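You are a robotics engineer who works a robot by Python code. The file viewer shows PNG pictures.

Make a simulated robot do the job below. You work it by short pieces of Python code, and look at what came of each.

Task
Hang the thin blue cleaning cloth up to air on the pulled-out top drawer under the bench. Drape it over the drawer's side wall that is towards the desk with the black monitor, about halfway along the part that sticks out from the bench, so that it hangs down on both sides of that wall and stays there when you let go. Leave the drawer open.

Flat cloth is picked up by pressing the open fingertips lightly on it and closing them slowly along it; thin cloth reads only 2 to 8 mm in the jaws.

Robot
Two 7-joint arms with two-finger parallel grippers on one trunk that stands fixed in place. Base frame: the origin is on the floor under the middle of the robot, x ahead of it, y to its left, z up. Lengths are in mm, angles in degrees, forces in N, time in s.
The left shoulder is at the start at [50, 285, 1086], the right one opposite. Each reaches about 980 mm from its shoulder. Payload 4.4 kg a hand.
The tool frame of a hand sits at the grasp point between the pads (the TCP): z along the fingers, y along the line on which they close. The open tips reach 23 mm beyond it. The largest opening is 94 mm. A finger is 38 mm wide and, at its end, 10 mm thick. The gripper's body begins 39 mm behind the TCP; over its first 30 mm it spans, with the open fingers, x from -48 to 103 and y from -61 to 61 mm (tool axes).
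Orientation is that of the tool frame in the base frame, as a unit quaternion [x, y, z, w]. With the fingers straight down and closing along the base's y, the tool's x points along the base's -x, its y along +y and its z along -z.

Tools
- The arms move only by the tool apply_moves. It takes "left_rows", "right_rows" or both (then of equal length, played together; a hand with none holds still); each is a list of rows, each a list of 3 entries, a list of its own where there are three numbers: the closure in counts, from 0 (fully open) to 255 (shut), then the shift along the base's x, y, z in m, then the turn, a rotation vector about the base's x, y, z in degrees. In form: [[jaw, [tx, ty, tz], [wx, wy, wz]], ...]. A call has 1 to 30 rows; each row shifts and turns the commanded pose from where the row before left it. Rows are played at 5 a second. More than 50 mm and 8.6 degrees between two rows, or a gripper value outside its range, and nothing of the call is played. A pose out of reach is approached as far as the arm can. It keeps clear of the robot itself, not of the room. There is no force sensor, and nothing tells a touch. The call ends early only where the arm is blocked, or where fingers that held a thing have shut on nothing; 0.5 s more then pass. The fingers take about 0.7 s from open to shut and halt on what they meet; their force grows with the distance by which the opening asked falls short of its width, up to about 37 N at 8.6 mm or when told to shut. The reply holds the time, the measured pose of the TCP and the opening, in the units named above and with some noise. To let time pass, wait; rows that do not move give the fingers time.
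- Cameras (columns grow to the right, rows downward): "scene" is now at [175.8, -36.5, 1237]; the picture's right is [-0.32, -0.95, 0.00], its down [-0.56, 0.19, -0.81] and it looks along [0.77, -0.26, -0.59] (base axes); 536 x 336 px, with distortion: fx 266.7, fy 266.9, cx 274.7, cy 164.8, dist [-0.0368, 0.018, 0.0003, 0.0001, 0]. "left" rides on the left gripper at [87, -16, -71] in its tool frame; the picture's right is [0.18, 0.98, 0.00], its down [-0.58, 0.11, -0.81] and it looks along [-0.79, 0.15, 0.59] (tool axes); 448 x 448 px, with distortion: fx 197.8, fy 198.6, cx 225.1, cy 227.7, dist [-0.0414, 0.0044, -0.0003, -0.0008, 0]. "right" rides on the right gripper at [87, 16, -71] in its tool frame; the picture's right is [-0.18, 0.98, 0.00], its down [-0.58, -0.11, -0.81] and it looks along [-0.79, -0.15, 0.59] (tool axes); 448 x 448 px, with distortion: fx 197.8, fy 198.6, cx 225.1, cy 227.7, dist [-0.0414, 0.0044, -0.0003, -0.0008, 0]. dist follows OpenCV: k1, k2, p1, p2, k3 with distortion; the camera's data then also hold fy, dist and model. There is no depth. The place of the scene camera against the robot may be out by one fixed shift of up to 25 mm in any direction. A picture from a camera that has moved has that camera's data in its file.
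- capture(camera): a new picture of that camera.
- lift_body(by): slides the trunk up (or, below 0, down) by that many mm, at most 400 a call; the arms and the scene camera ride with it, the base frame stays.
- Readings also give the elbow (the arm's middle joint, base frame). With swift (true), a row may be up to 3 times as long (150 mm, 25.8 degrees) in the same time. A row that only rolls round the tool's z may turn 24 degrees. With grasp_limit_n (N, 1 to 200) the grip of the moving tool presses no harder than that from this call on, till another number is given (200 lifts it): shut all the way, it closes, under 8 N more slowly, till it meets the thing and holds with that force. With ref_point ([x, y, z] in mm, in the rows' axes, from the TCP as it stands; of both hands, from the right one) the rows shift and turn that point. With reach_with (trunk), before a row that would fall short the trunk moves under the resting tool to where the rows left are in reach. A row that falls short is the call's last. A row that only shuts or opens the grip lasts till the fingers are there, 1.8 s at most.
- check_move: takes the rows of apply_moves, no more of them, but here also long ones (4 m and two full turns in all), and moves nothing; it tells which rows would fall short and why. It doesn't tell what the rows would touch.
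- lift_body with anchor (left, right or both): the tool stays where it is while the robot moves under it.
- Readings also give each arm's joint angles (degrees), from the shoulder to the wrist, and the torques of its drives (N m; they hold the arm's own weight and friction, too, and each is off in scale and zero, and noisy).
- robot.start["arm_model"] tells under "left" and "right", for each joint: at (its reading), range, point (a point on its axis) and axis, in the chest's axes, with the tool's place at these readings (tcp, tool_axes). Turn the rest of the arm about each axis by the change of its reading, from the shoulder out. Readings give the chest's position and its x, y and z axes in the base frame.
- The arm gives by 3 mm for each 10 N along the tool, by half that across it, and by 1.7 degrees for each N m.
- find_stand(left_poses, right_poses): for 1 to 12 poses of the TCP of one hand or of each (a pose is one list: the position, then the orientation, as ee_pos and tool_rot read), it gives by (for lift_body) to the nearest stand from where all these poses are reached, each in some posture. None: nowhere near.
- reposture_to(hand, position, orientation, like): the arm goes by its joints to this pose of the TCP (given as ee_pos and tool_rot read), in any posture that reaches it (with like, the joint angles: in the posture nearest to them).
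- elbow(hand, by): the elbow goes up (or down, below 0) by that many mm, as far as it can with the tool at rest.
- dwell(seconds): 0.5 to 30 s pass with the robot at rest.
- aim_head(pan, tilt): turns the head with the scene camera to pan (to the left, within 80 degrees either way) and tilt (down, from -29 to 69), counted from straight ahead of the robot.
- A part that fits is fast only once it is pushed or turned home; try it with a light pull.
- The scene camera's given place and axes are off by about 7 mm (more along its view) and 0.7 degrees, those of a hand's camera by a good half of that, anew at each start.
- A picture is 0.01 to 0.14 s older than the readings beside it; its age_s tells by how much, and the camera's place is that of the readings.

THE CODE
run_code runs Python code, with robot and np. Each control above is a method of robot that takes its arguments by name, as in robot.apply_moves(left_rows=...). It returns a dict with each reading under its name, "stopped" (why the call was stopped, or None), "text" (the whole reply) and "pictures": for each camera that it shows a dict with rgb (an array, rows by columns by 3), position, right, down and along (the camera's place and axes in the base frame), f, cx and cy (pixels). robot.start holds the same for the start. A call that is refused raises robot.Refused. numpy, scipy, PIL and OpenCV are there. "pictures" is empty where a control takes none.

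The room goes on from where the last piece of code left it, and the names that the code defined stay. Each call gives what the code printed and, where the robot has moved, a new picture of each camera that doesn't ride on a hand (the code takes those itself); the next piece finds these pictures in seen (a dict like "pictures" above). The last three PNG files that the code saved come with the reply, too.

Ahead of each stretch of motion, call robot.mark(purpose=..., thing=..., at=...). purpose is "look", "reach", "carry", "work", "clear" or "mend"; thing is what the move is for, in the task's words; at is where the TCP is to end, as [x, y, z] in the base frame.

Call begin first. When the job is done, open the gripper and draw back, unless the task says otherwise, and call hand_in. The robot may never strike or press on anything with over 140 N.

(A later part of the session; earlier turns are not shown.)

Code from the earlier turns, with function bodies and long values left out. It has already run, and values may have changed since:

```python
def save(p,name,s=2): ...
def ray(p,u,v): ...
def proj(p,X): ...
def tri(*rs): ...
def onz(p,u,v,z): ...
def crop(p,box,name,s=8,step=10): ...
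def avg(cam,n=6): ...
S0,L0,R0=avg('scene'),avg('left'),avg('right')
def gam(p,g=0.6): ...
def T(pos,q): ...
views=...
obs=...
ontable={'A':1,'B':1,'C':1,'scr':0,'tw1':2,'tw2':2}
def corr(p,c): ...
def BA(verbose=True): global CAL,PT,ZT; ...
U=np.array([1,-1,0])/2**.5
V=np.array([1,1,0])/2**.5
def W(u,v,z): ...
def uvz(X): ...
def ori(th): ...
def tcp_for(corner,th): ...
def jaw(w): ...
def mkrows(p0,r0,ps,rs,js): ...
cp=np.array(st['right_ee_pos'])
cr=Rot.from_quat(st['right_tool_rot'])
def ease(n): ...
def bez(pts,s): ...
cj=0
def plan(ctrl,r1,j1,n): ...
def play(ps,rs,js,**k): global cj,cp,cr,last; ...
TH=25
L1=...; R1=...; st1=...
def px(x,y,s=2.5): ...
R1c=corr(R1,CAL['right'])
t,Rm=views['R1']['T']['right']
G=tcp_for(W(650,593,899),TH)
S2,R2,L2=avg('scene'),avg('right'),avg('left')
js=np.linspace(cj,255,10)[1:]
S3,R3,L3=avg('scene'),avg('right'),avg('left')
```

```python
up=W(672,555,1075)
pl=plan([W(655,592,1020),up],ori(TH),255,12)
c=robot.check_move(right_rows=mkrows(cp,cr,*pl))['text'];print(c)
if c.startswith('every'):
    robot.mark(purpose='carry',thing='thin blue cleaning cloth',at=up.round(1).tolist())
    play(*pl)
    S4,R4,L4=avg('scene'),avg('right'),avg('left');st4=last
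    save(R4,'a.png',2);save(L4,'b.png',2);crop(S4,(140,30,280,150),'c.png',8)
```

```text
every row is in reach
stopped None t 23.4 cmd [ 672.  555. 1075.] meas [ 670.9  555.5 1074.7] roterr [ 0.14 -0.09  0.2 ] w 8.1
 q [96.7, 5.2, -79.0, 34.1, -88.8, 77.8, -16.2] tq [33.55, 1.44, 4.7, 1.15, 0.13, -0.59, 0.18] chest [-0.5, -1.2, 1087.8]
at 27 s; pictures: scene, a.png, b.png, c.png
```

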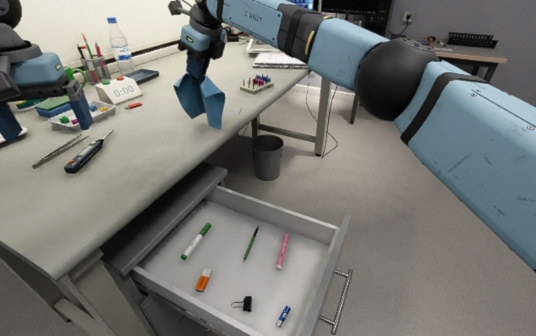

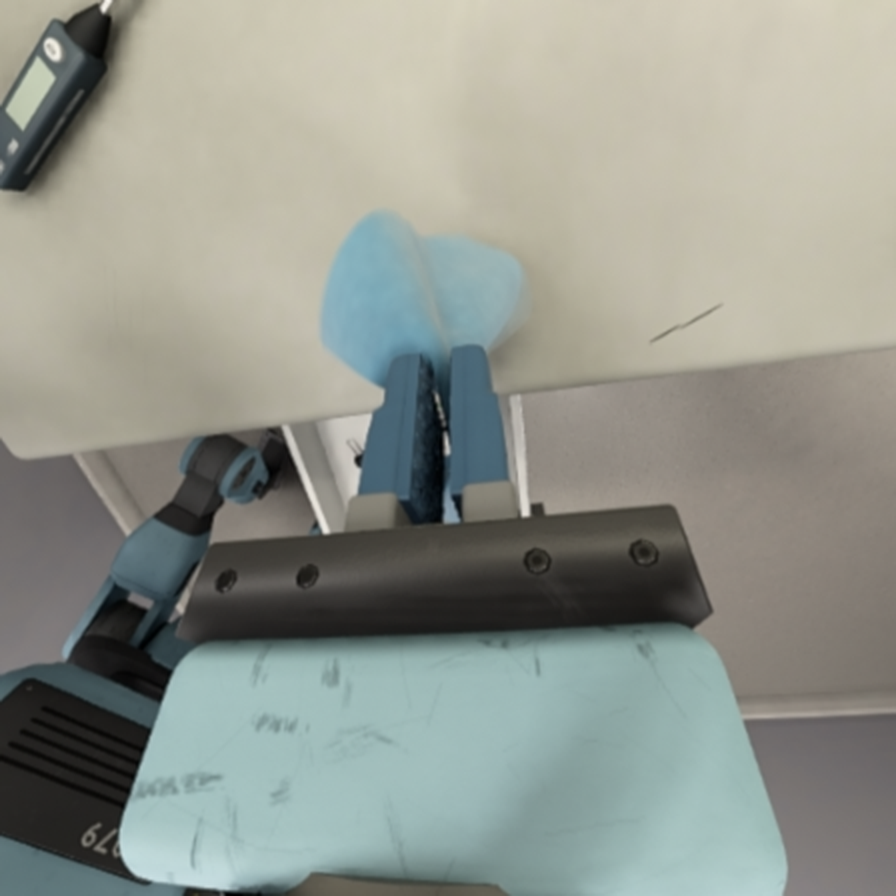

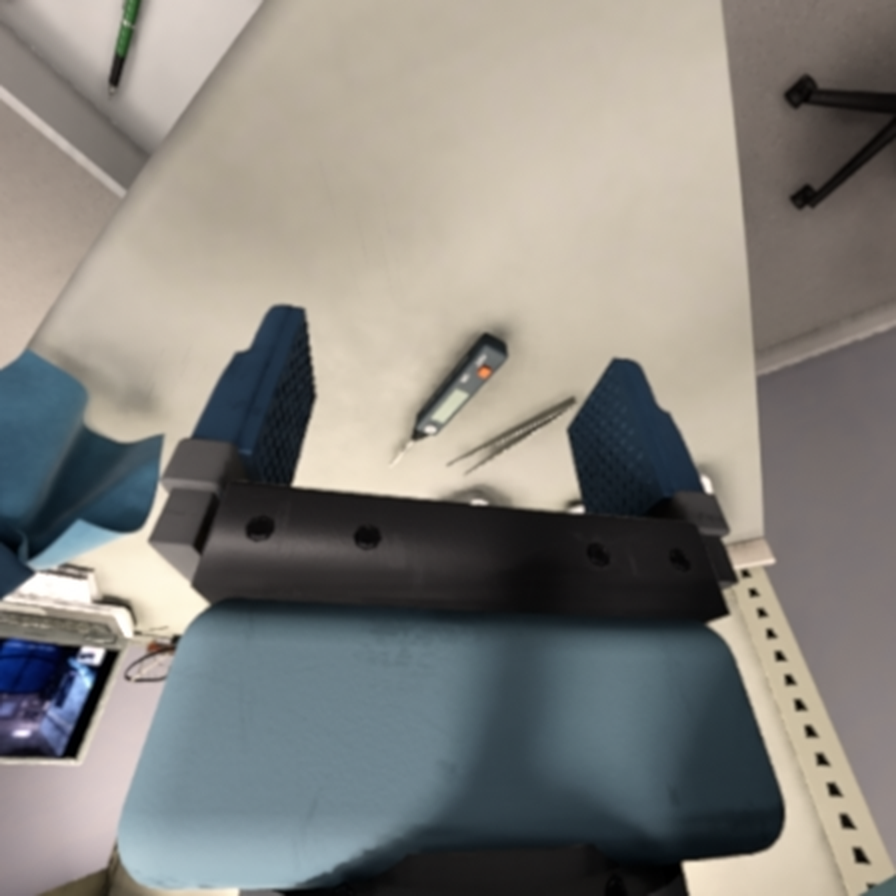

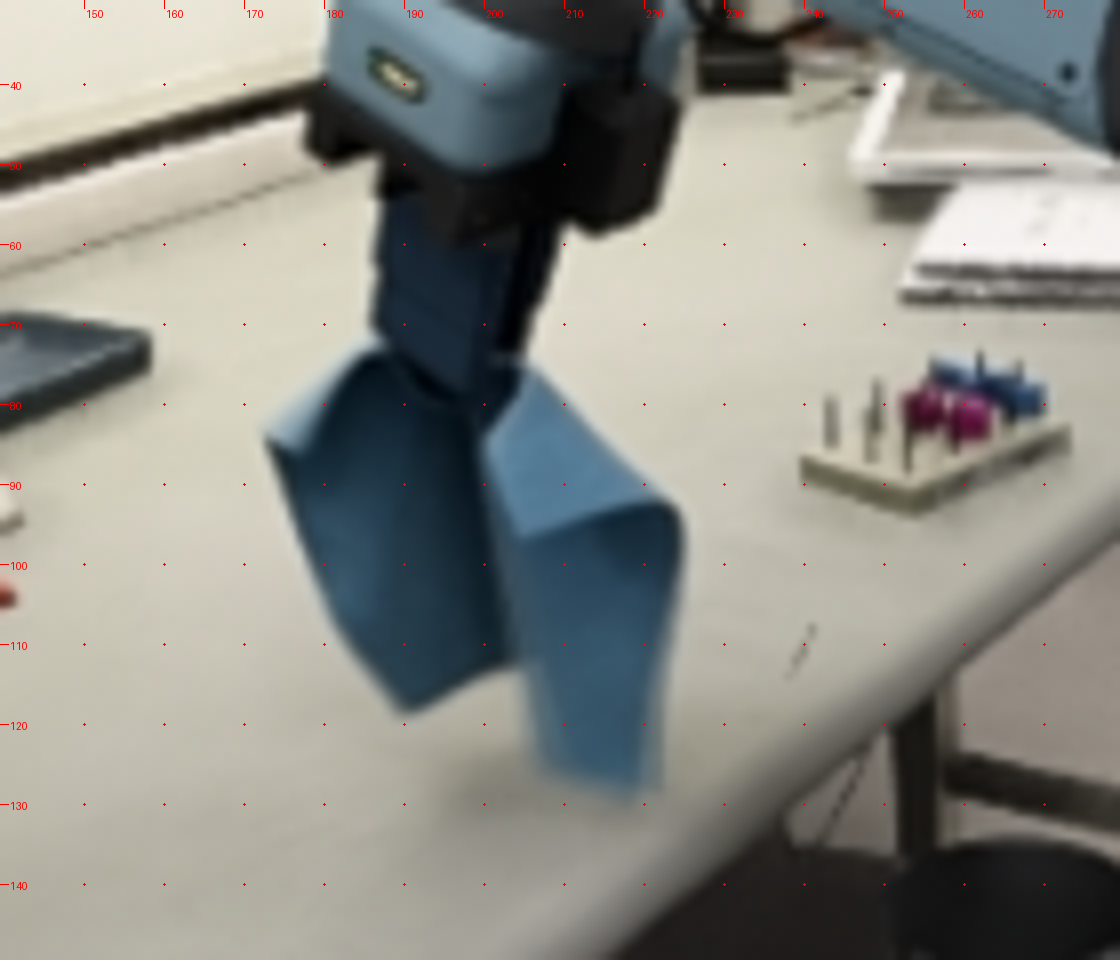

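```python
S4c,L4c,R4c=corr(S4,CAL['scene']),corr(L4,CAL['left']),corr(R4,CAL['right'])
X,e=tri(ray(S4c,191,118.5),ray(L4c,82,217));print('D',uvz(X),e)
X,e=tri(ray(S4c,177,86.5),ray(L4c,41,260));print('A',uvz(X),e)
X,e=tri(ray(S4c,172.5,84),ray(L4c,66,266));print('A2',uvz(X),e)
X,e=tri(ray(S4c,207,126),ray(L4c,14,175));print('C',uvz(X),e)
def onu(p,a,b,u):
    o,d=ray(p,a,b);return uvz(o+d*(u-o@U)/(d@U))
def onv(p,a,b,v):
    o,d=ray(p,a,b);return uvz(o+d*(v-o@V)/(d@V))
for c in [(205,96.5),(224,94),(219,129),(207,126),(203,112)]: print(c,[onu(S4c,*c,u) for u in(645,671,695)])
Sc,Lc,Rc=corr(S0,CAL['scene']),corr(L0,CAL['left']),corr(R0,CAL['right'])
for z in (655,660,665):
    print(z,uvz([onz(Sc,216,185,z),onz(Sc,335.5,227.3,z),onz(Rc,340,161,z),onz(Rc,220.5,58.5,z),onz(Lc,0,45.5,z),onz(Lc,61,96,z),onz(R4c,258.5,200,z),onz(R4c,262,255,z)])[:,:2].tolist())
print('bench edge',uvz([onz(R4c,*px(*c,2),888) for c in [(100,452),(520,392),(890,346)]]))
```

```text
D [677.1 615.4 917.9] [0.1, 0.1]
A [ 623.5  585.8 1032.4] [0.1, 0.1]
A2 [ 641.7  619.1 1025.2] [2.4, 2.4]
C [621.7 511.8 943.9] [0.9, 0.9]
(205, 96.5) [array([ 645. ,  523.4, 1010.4]), array([671. , 546.4, 997. ]), array([695. , 567.6, 984.6])]
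(224, 94) [array([ 645. ,  466.2, 1026.3]), array([ 671. ,  486.1, 1013.8]), array([ 695. ,  504.4, 1002.2])]
(219, 129) [array([645. , 494.5, 929.2]), array([671. , 515.9, 911.3]), array([695. , 535.6, 894.8])]
(207, 126) [array([645. , 532.4, 928.9]), array([671. , 555.9, 911. ]), array([695. , 577.5, 894.5])]
(203, 112) [array([645. , 537.9, 967.1]), array([671. , 561.7, 951.3]), array([695. , 583.6, 936.8])]
655 [[708.3, 594.2], [706.7, 172.8], [699.1, 592.6], [702.9, 171.4], [706.5, 358.6], [705.3, 469.1], [706.0, 407.6], [702.3, 219.2]]
660 [[703.8, 590.1], [702.2, 172.3], [698.3, 587.8], [701.9, 170.8], [702.4, 360.5], [701.2, 469.7], [705.9, 409.5], [702.2, 222.9]]
665 [[699.3, 586.1], [697.7, 171.8], [697.3, 583.0], [701.0, 170.3], [698.3, 362.3], [697.1, 470.4], [705.8, 411.5], [702.0, 226.6]]
bench edge [[308.1 497.4 888. ]
 [700.  503.7 888. ]
 [961.2 505.4 888. ]]
at 27 s; pictures: none, as the robot has not moved
```

```python
TH2=21
out=W(760,340,738)
pl=plan([W(700,400,1105),W(770,330,1080),W(775,340,880),out],ori(TH2),255,25)
c=robot.check_move(right_rows=mkrows(cp,cr,*pl))['text'];print(c)
def shots():
    return [robot.capture(camera=c)['pictures'][c] for c in('scene','right','left')]
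if c.startswith('every'):
    robot.mark(purpose='carry',thing='thin blue cleaning cloth',at=out.round(1).tolist())
    play(*pl)
    S5,R5,L5=shots();st5=last
    save(R5,'a.png',2);crop(L5,(0,0,130,130),'b.png',6);crop(S5,(220,120,380,270),'c.png',7)
```

```text
every row is in reach
stopped None t 31.9 cmd [760. 340. 738.] meas [757.9 341.  738.2] roterr [-0.   -0.36  0.31] w 8.1
 q [71.2, 35.3, -84.7, 64.3, -95.3, 58.1, -18.1] tq [28.86, 3.94, 7.87, 1.97, 0.05, -0.59, 0.2] chest [0.0, -0.3, 1086.4]
at 33 s; pictures: scene, a.png, b.png, c.png
```

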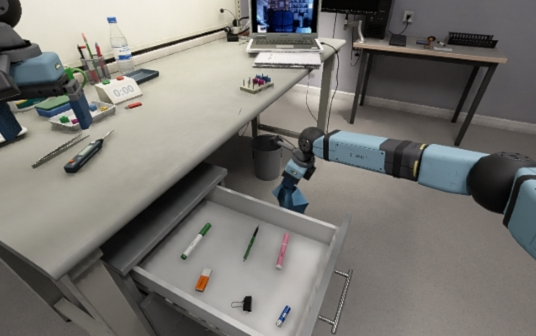

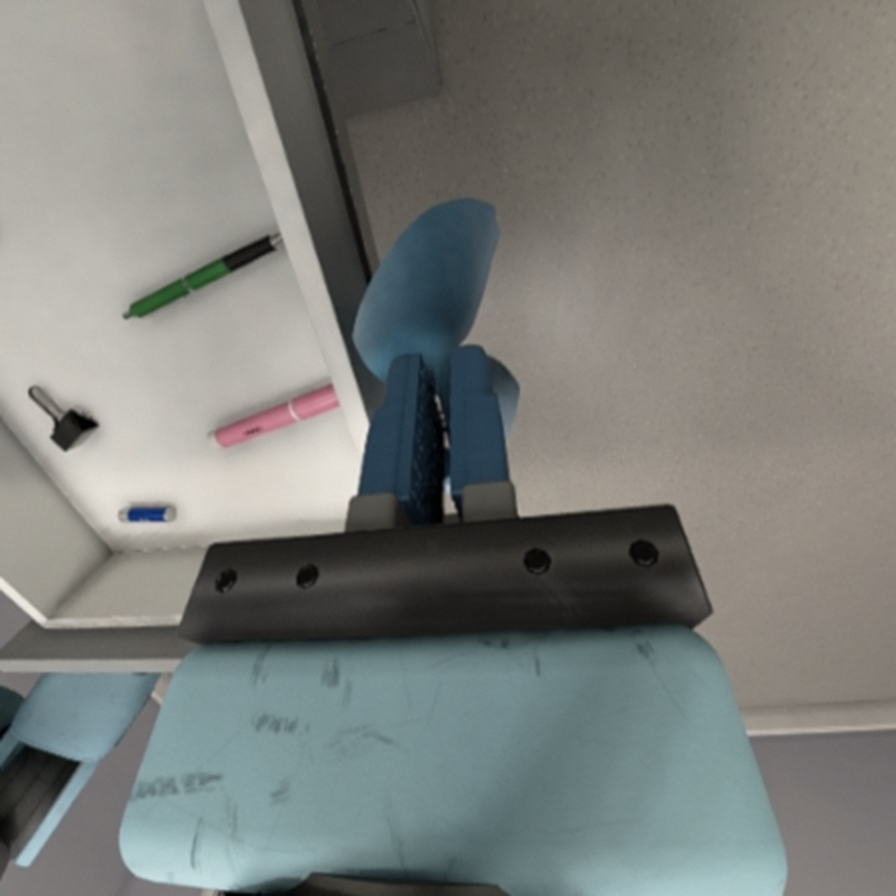

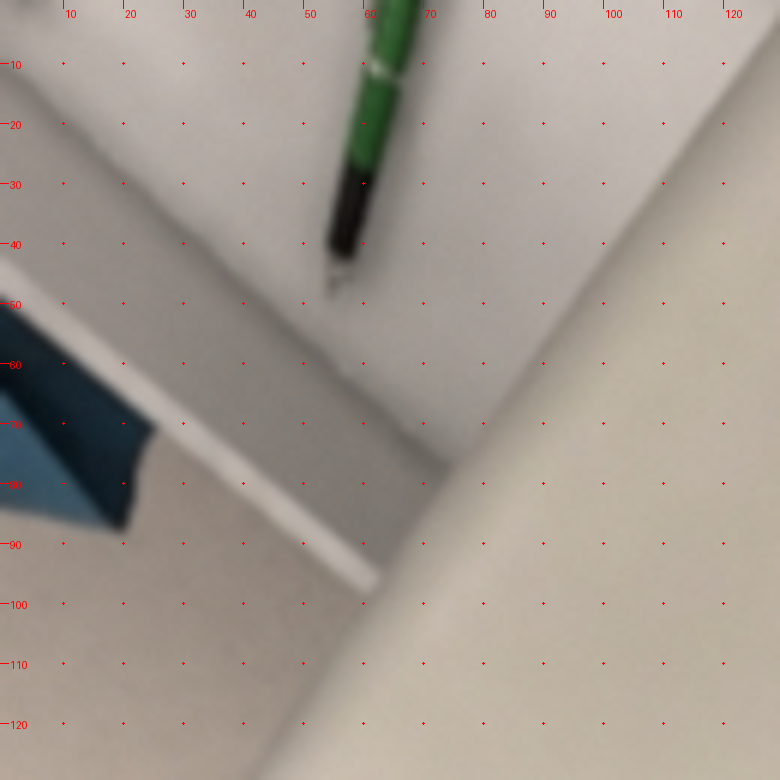

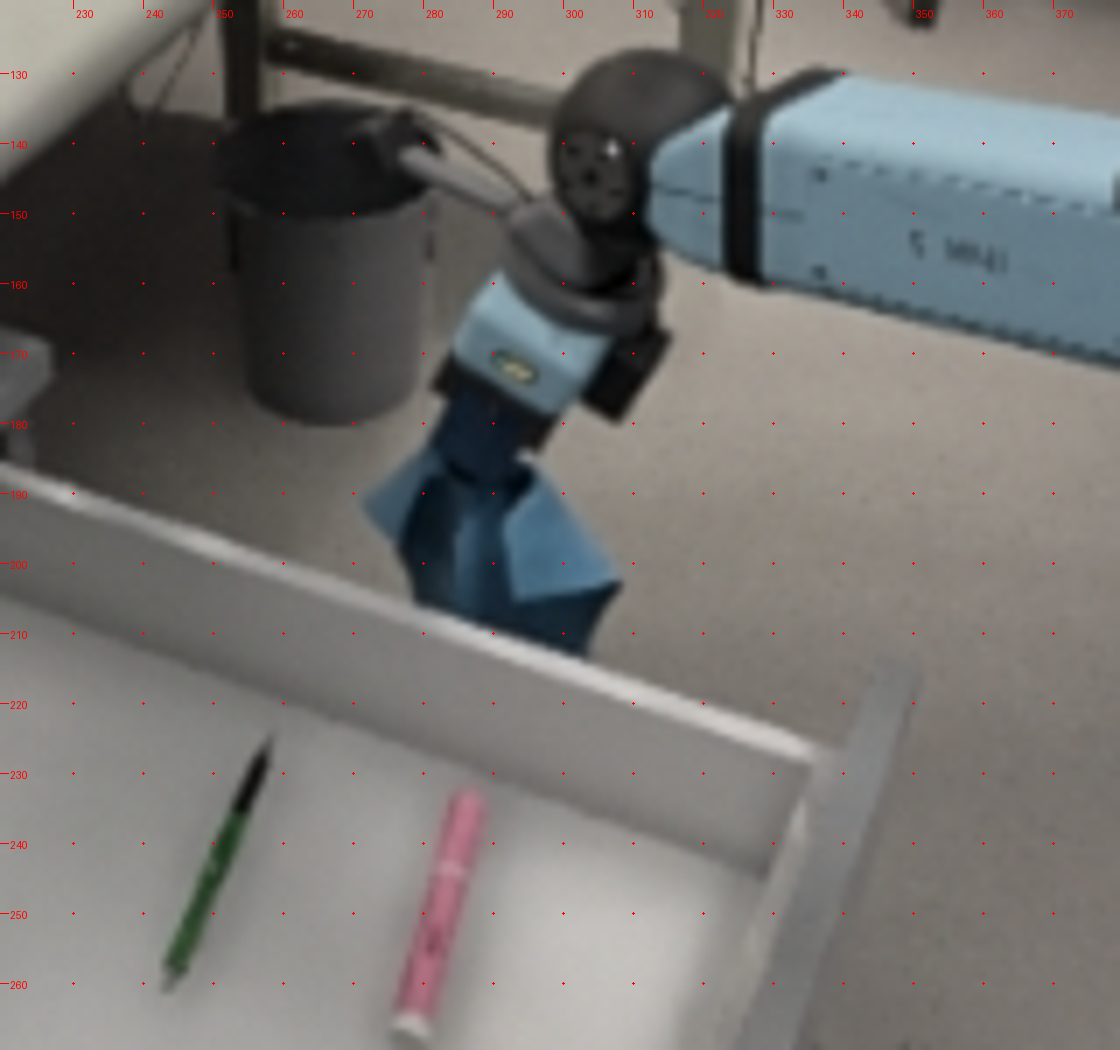

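```python
S5c,L5c,R5c=corr(S5,CAL['scene']),corr(L5,CAL['left']),corr(R5,CAL['right'])
for z in (655,660,665):
    print(z,uvz([onz(R5c,*px(*c,2),z) for c in [(204,0),(238,0),(282,235),(309,235),(340,405),(361,405)]])[:,:2].tolist())
X,e=tri(ray(S5c,271,191),ray(L5c,20,88));print('A',uvz(X),e)
X,e=tri(ray(S5c,276.5,197.5),ray(L5c,20,88));print('A',uvz(X),e,proj(R5c,X)*2)
for c in [(293,205),(308,203),(276.5,197.5),(271,191)]: print(c,[onu(S5c,*c,u) for u in(715,730,745,760)])
X,e=tri(ray(S5c,250,244),ray(L5c,63.5,11.3),ray(R5c,*px(188,285,2)));print('pen',uvz(X),e)
```

```text
655 [[690.6, 478.6], [702.5, 476.1], [690.8, 405.2], [702.4, 403.1], [691.0, 325.0], [702.2, 323.4]]
660 [[693.0, 476.6], [704.4, 474.0], [693.0, 405.1], [704.3, 403.1], [693.2, 327.1], [704.1, 325.6]]
665 [[695.2, 474.5], [706.4, 472.1], [695.3, 405.1], [706.3, 403.1], [695.5, 329.2], [706.1, 327.7]]
A [760.6 408.1 658.4] [0.8, 0.8]
A [789.3 398.9 617.5] [6.2, 6.2] [[509.84301375 205.30318134]]
(293, 205) [array([715. , 310. , 678.1]), array([730. , 315.7, 662.2]), array([745. , 321.3, 646.3]), array([760. , 327. , 630.5])]
(308, 203) [array([715. , 263.9, 706.3]), array([730. , 268.3, 691.2]), array([745. , 272.7, 676.1]), array([760. , 277.1, 661. ])]
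(276.5, 197.5) [array([715. , 365.6, 686.1]), array([730. , 372.8, 670.4]), array([745. , 380. , 654.8]), array([760. , 387.2, 639.1])]
(271, 191) [array([715. , 384.4, 705.5]), array([730. , 392.1, 690.4]), array([745. , 399.8, 675.3]), array([760. , 407.5, 660.1])]
pen [590.6 392.9 589.8] [0.8, 1.5, 1.6]
at 33 s; pictures: none, as the robot has not moved
```

```python
mid=W(690,340,738)
robot.mark(purpose='carry',thing='thin blue cleaning cloth',at=W(670,340,700).round(1).tolist())
play(*plan([W(745,340,760),W(702,340,762),mid],ori(TH2),255,10))
S6,R6,L6=shots();st6=last
save(R6,'a.png',2);crop(gam(L6),(0,0,130,130),'b.png',6);crop(gam(S6,.7),(220,140,350,260),'c.png',8)
```

```text
stopped None t 35.0 cmd [690. 340. 738.] meas [688.  340.8 738. ] roterr [-0.04  0.14  0.11] w 8.1
 q [70.7, 37.4, -86.6, 76.8, -100.9, 57.6, -5.7] tq [27.57, 3.65, 8.52, 1.6, 0.02, -0.69, 0.11] chest [0.0, -0.3, 1086.4]
at 36 s; pictures: scene, a.png, b.png, c.png
```

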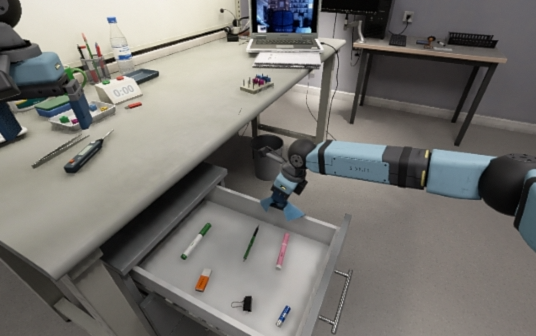

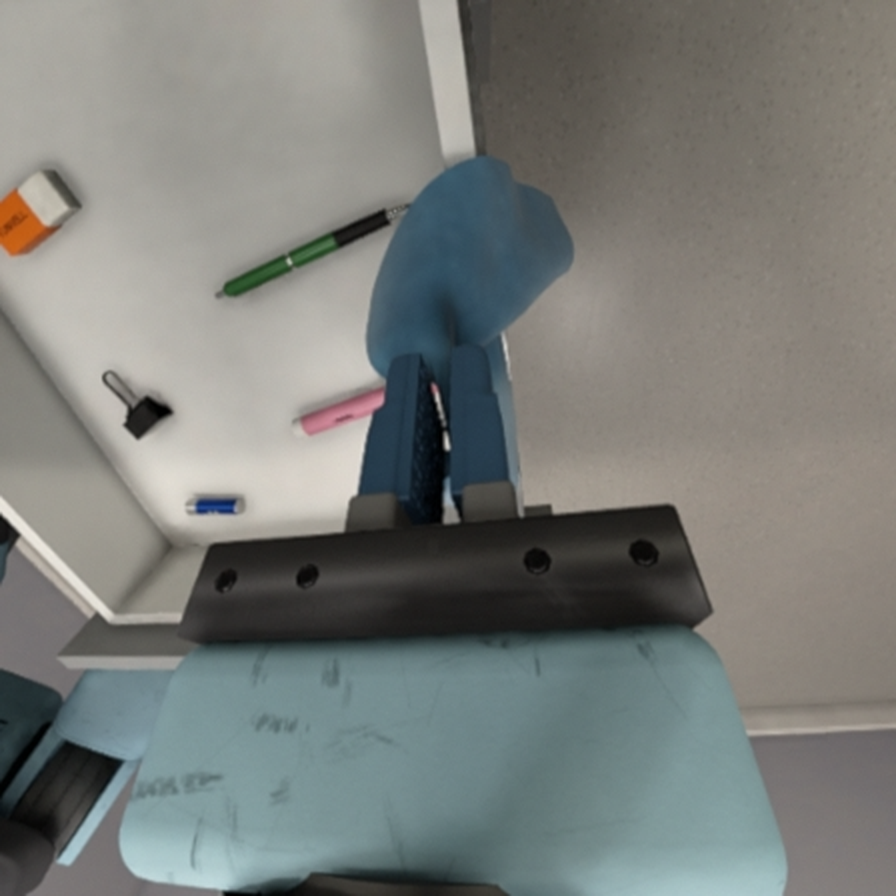

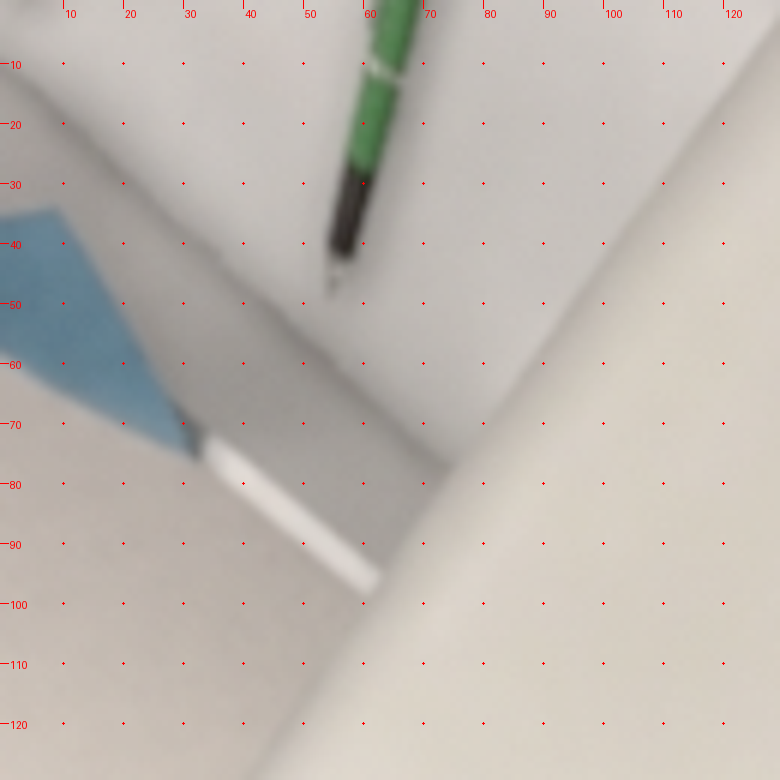

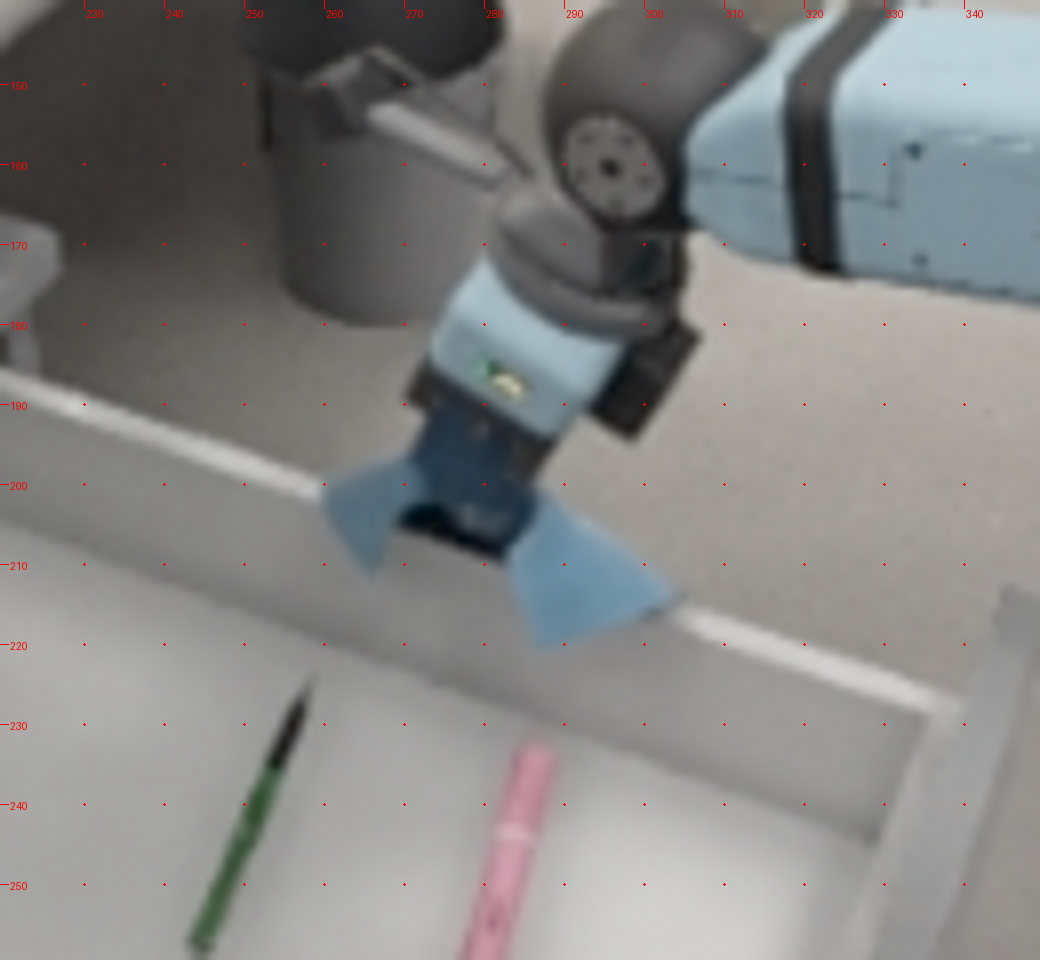

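```python
fin=W(664,340,692)
robot.mark(purpose='carry',thing='thin blue cleaning cloth',at=fin.round(1).tolist())
play(*plan([W(670,340,720),fin],ori(TH2),255,8))
S7,R7,L7=shots();st7=last
save(gam(R7,.7),'a.png',2);crop(gam(L7),(0,0,130,130),'b.png',6);crop(gam(S7,.7),(220,140,350,260),'c.png',8)
```

```text
stopped None t 38.0 cmd [664. 340. 692.] meas [663.9 341.  691.7] roterr [-0.04  0.14  0.11] w 8.1
 q [68.2, 36.2, -89.3, 77.3, -103.8, 53.6, -2.5] tq [27.66, 3.78, 7.97, 2.19, 0.08, -0.5, 0.11] chest [-0.1, 0.5, 1087.0]
at 38 s; pictures: scene, a.png, b.png, c.png
```

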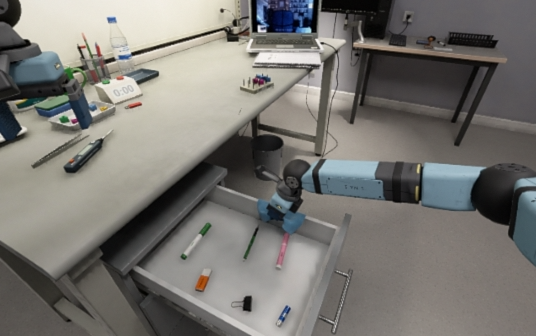

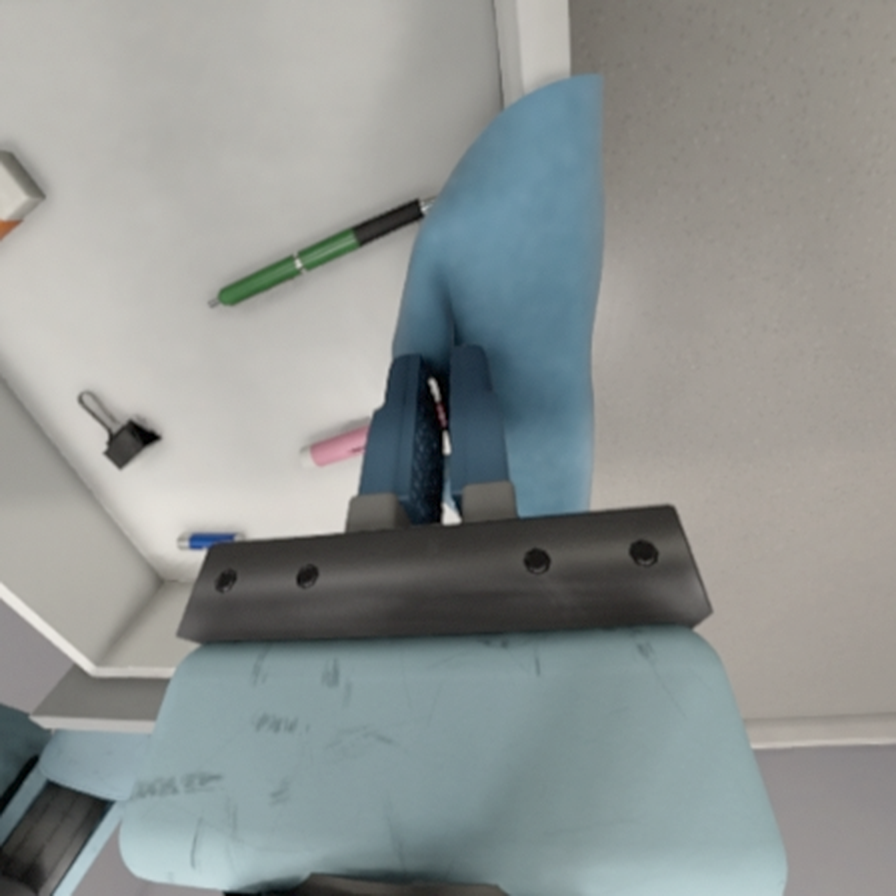

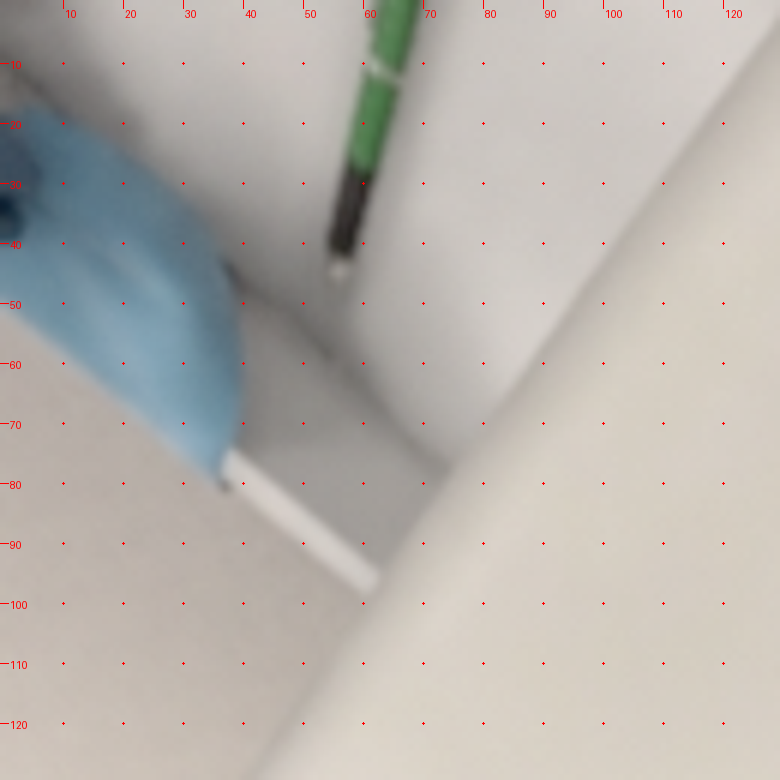

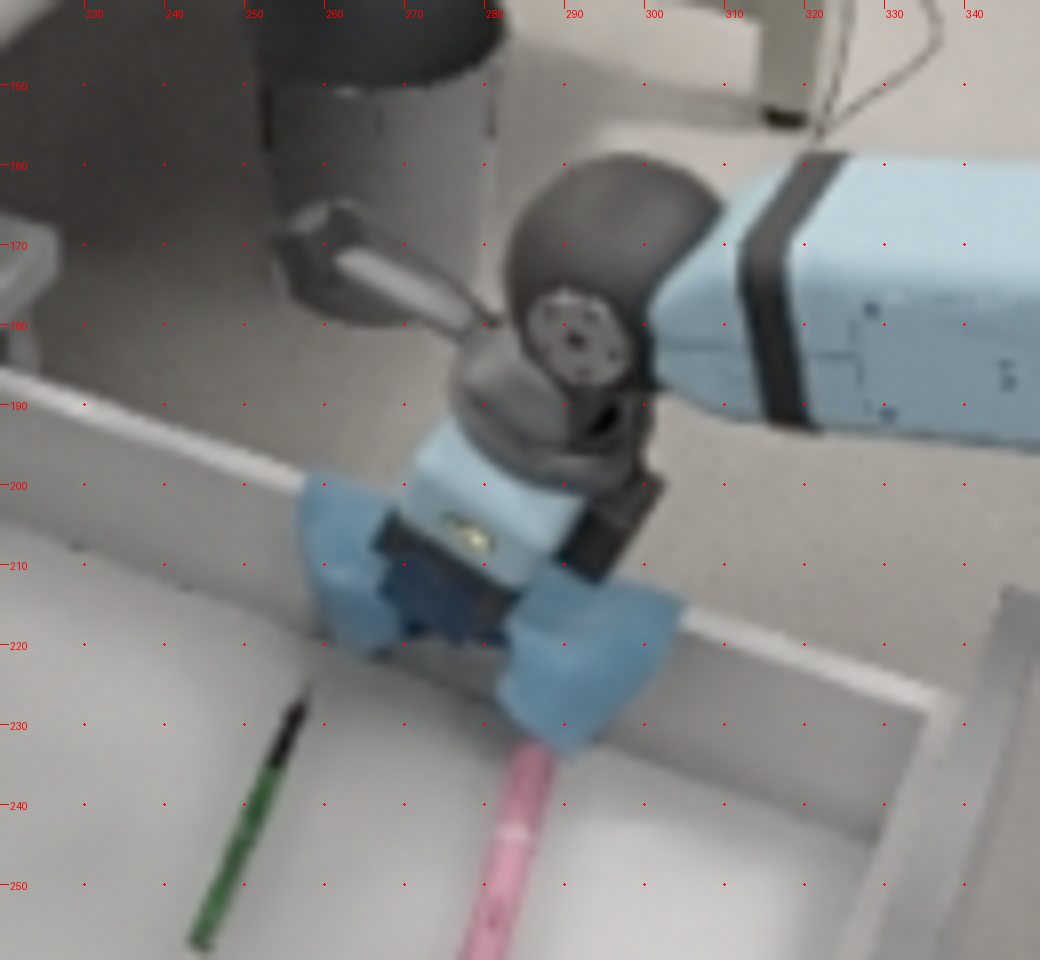

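```python
S7c,L7c,R7c=corr(S7,CAL['scene']),corr(L7,CAL['left']),corr(R7,CAL['right'])
print('on wall',uvz([onz(S7c,257.5,200,664),onz(S7c,304.5,216,664),onz(L7c,37,77,664)]))
for c in [(290,234),(282,226),(264,221.5),(267,222)]: print(c,[onu(S7c,*c,u) for u in(650,660,670,680)])
for c in [(36,43),(40,48),(30,32),(20,24),(5,17)]: print('L',c,[onu(L7c,*c,u) for u in(650,660,670,680)])
for z in (657,660,663): print(z,uvz([onz(R7c,*px(*c,2),z) for c in [(518,30),(569,30),(597,300),(590,490)]]).tolist())
```

```text
on wall [[698.8 424.5 664. ]
 [700.5 266.3 664. ]
 [700.3 424.1 664. ]]
(290, 234) [array([650. , 289.8, 625.1]), array([660. , 293.6, 611.9]), array([670. , 297.5, 598.8]), array([680. , 301.3, 585.7])]
(282, 226) [array([650. , 316.1, 646.9]), array([660. , 320.5, 634.3]), array([670. , 325. , 621.6]), array([680. , 329.4, 608.9])]
(264, 221.5) [array([650. , 376.1, 636.8]), array([660. , 381.8, 623.9]), array([670. , 387.5, 611. ]), array([680. , 393.1, 598.1])]
(267, 222) [array([650. , 365.8, 639.6]), array([660. , 371.3, 626.8]), array([670. , 376.7, 614. ]), array([680. , 382.2, 601.2])]
L (36, 43) [array([650. , 397.3, 648.6]), array([660. , 393.3, 634.3]), array([670. , 389.3, 619.9]), array([680. , 385.3, 605.6])]
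L (40, 48) [array([650. , 405.8, 651.9]), array([660. , 402. , 637.6]), array([670. , 398.3, 623.3]), array([680. , 394.6, 609.1])]
L (30, 32) [array([650. , 380.2, 635.3]), array([660. , 375.7, 620.5]), array([670. , 371.2, 605.8]), array([680. , 366.8, 591. ])]
L (20, 24) [array([650. , 365.8, 638.6]), array([660. , 360.9, 623.9]), array([670. , 356. , 609.3]), array([680. , 351.1, 594.6])]
L (5, 17) [array([650. , 352.1, 654.5]), array([660. , 346.8, 640.4]), array([670. , 341.5, 626.2]), array([680. , 336.2, 612. ])]
657 [[693.5, 438.3, 657.0], [706.0, 436.1, 657.0], [713.3, 369.7, 657.0], [712.3, 291.7, 657.0]]
660 [[693.3, 437.5, 660.0], [705.4, 435.4, 660.0], [712.6, 370.5, 660.0], [711.6, 294.1, 660.0]]
663 [[693.0, 436.7, 663.0], [704.8, 434.6, 663.0], [711.8, 371.2, 663.0], [710.9, 296.6, 663.0]]
at 38 s; pictures: none, as the robot has not moved
```

```python
away=W(770,310,860)
robot.mark(purpose='clear',thing='thin blue cleaning cloth',at=away.round(1).tolist())
play([cp],[cr],[jaw(30)])
S8,R8,L8=shots();st8=last
save(gam(R8,.7),'a.png',2);crop(gam(L8),(0,0,130,130),'b.png',6);crop(gam(S8,.7),(220,140,350,260),'c.png',8)
```

```text
stopped None t 39.2 cmd [664. 340. 692.] meas [663.8 341.  691.6] roterr [-0.04  0.14  0.11] w 29.9
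 q [68.2, 36.2, -89.3, 77.3, -103.8, 53.5, -2.5] tq [26.8, 3.53, 7.73, 2.02, 0.03, -0.6, 0.16] chest [-0.1, 0.5, 1087.0]
at 40 s; pictures: scene, a.png, b.png, c.png
```

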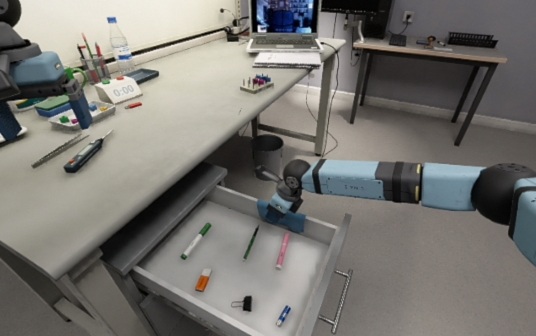

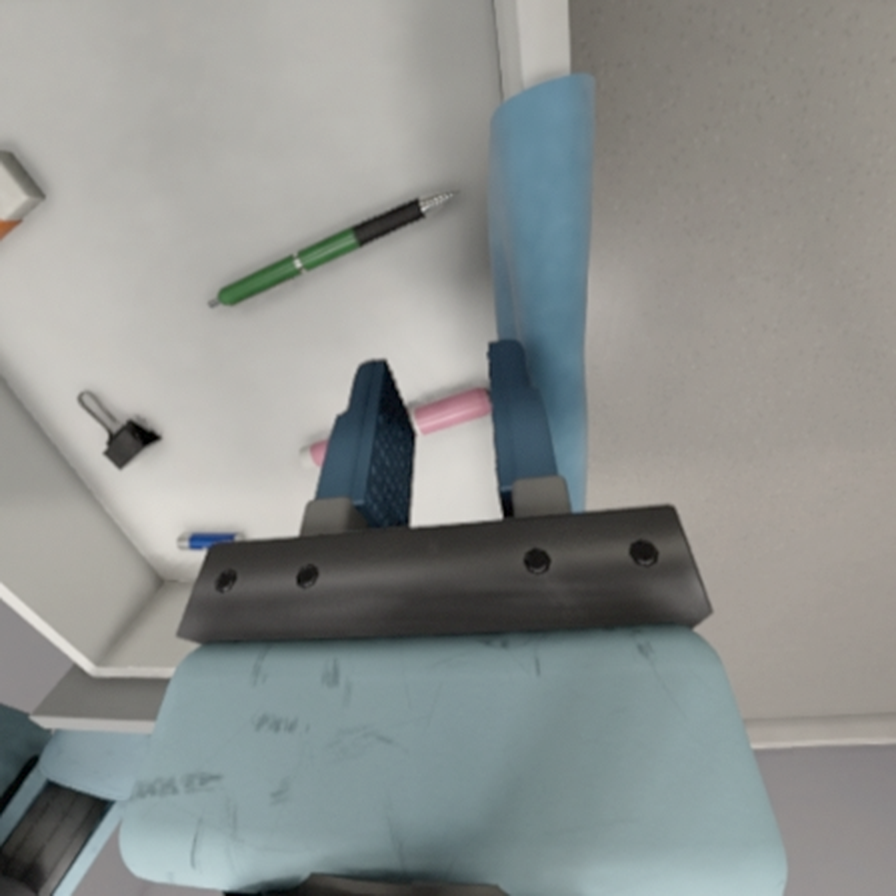

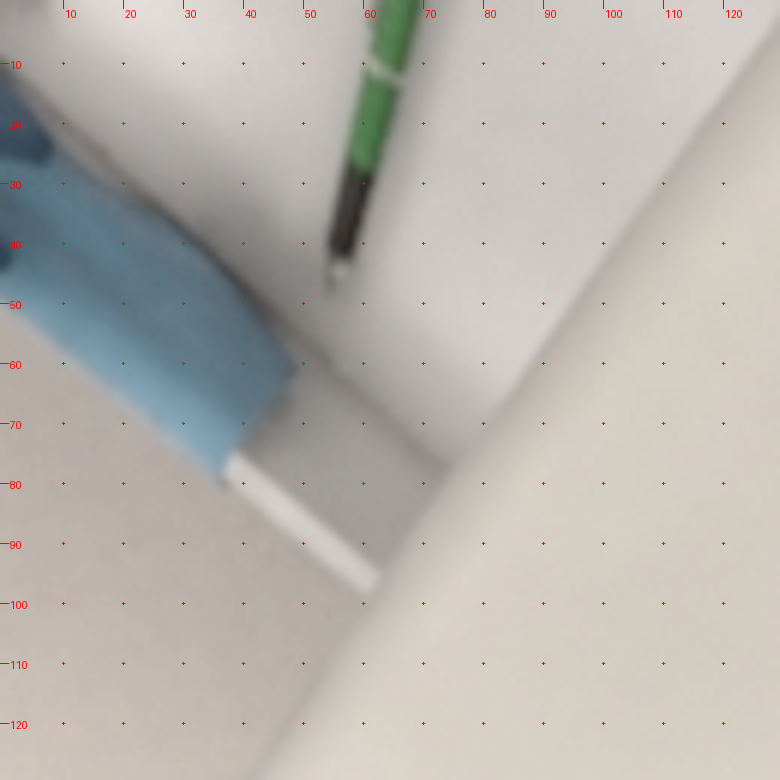

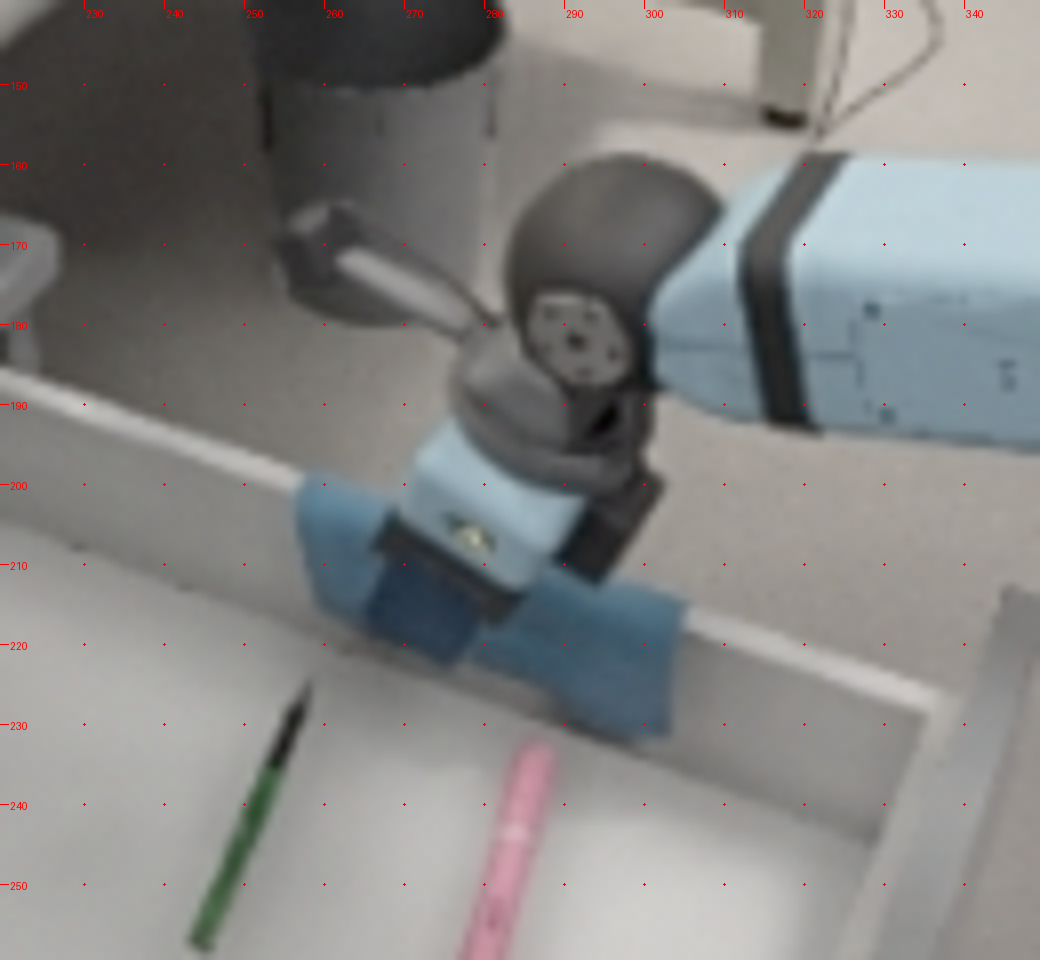

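```python
away=W(800,300,850)
robot.mark(purpose='clear',thing='thin blue cleaning cloth',at=away.round(1).tolist())
pl=plan([W(650,335,770),W(700,315,840),away],ori(TH2),0,12)
c=robot.check_move(right_rows=mkrows(cp,cr,*pl))['text'];print(c)
if c.startswith('every'):
    play(*pl)
    S9,R9,L9=shots();st9=last
    save(gam(R9,.7),'a.png',2);save(S9,'b.png',3);crop(gam(S9,.7),(220,140,350,260),'c.png',8)
```

```text
every row is in reach
stopped None t 42.7 cmd [800. 300. 850.] meas [798.3 301.6 849.8] roterr [0.19 0.11 0.24] w 92.7
 q [78.6, 42.0, -82.4, 68.4, -90.3, 67.1, -20.8] tq [28.41, 3.7, 8.25, 1.58, 0.0, -0.68, 0.17] chest [0.3, -0.0, 1087.0]
at 43 s; pictures: scene, a.png, b.png, c.png
```

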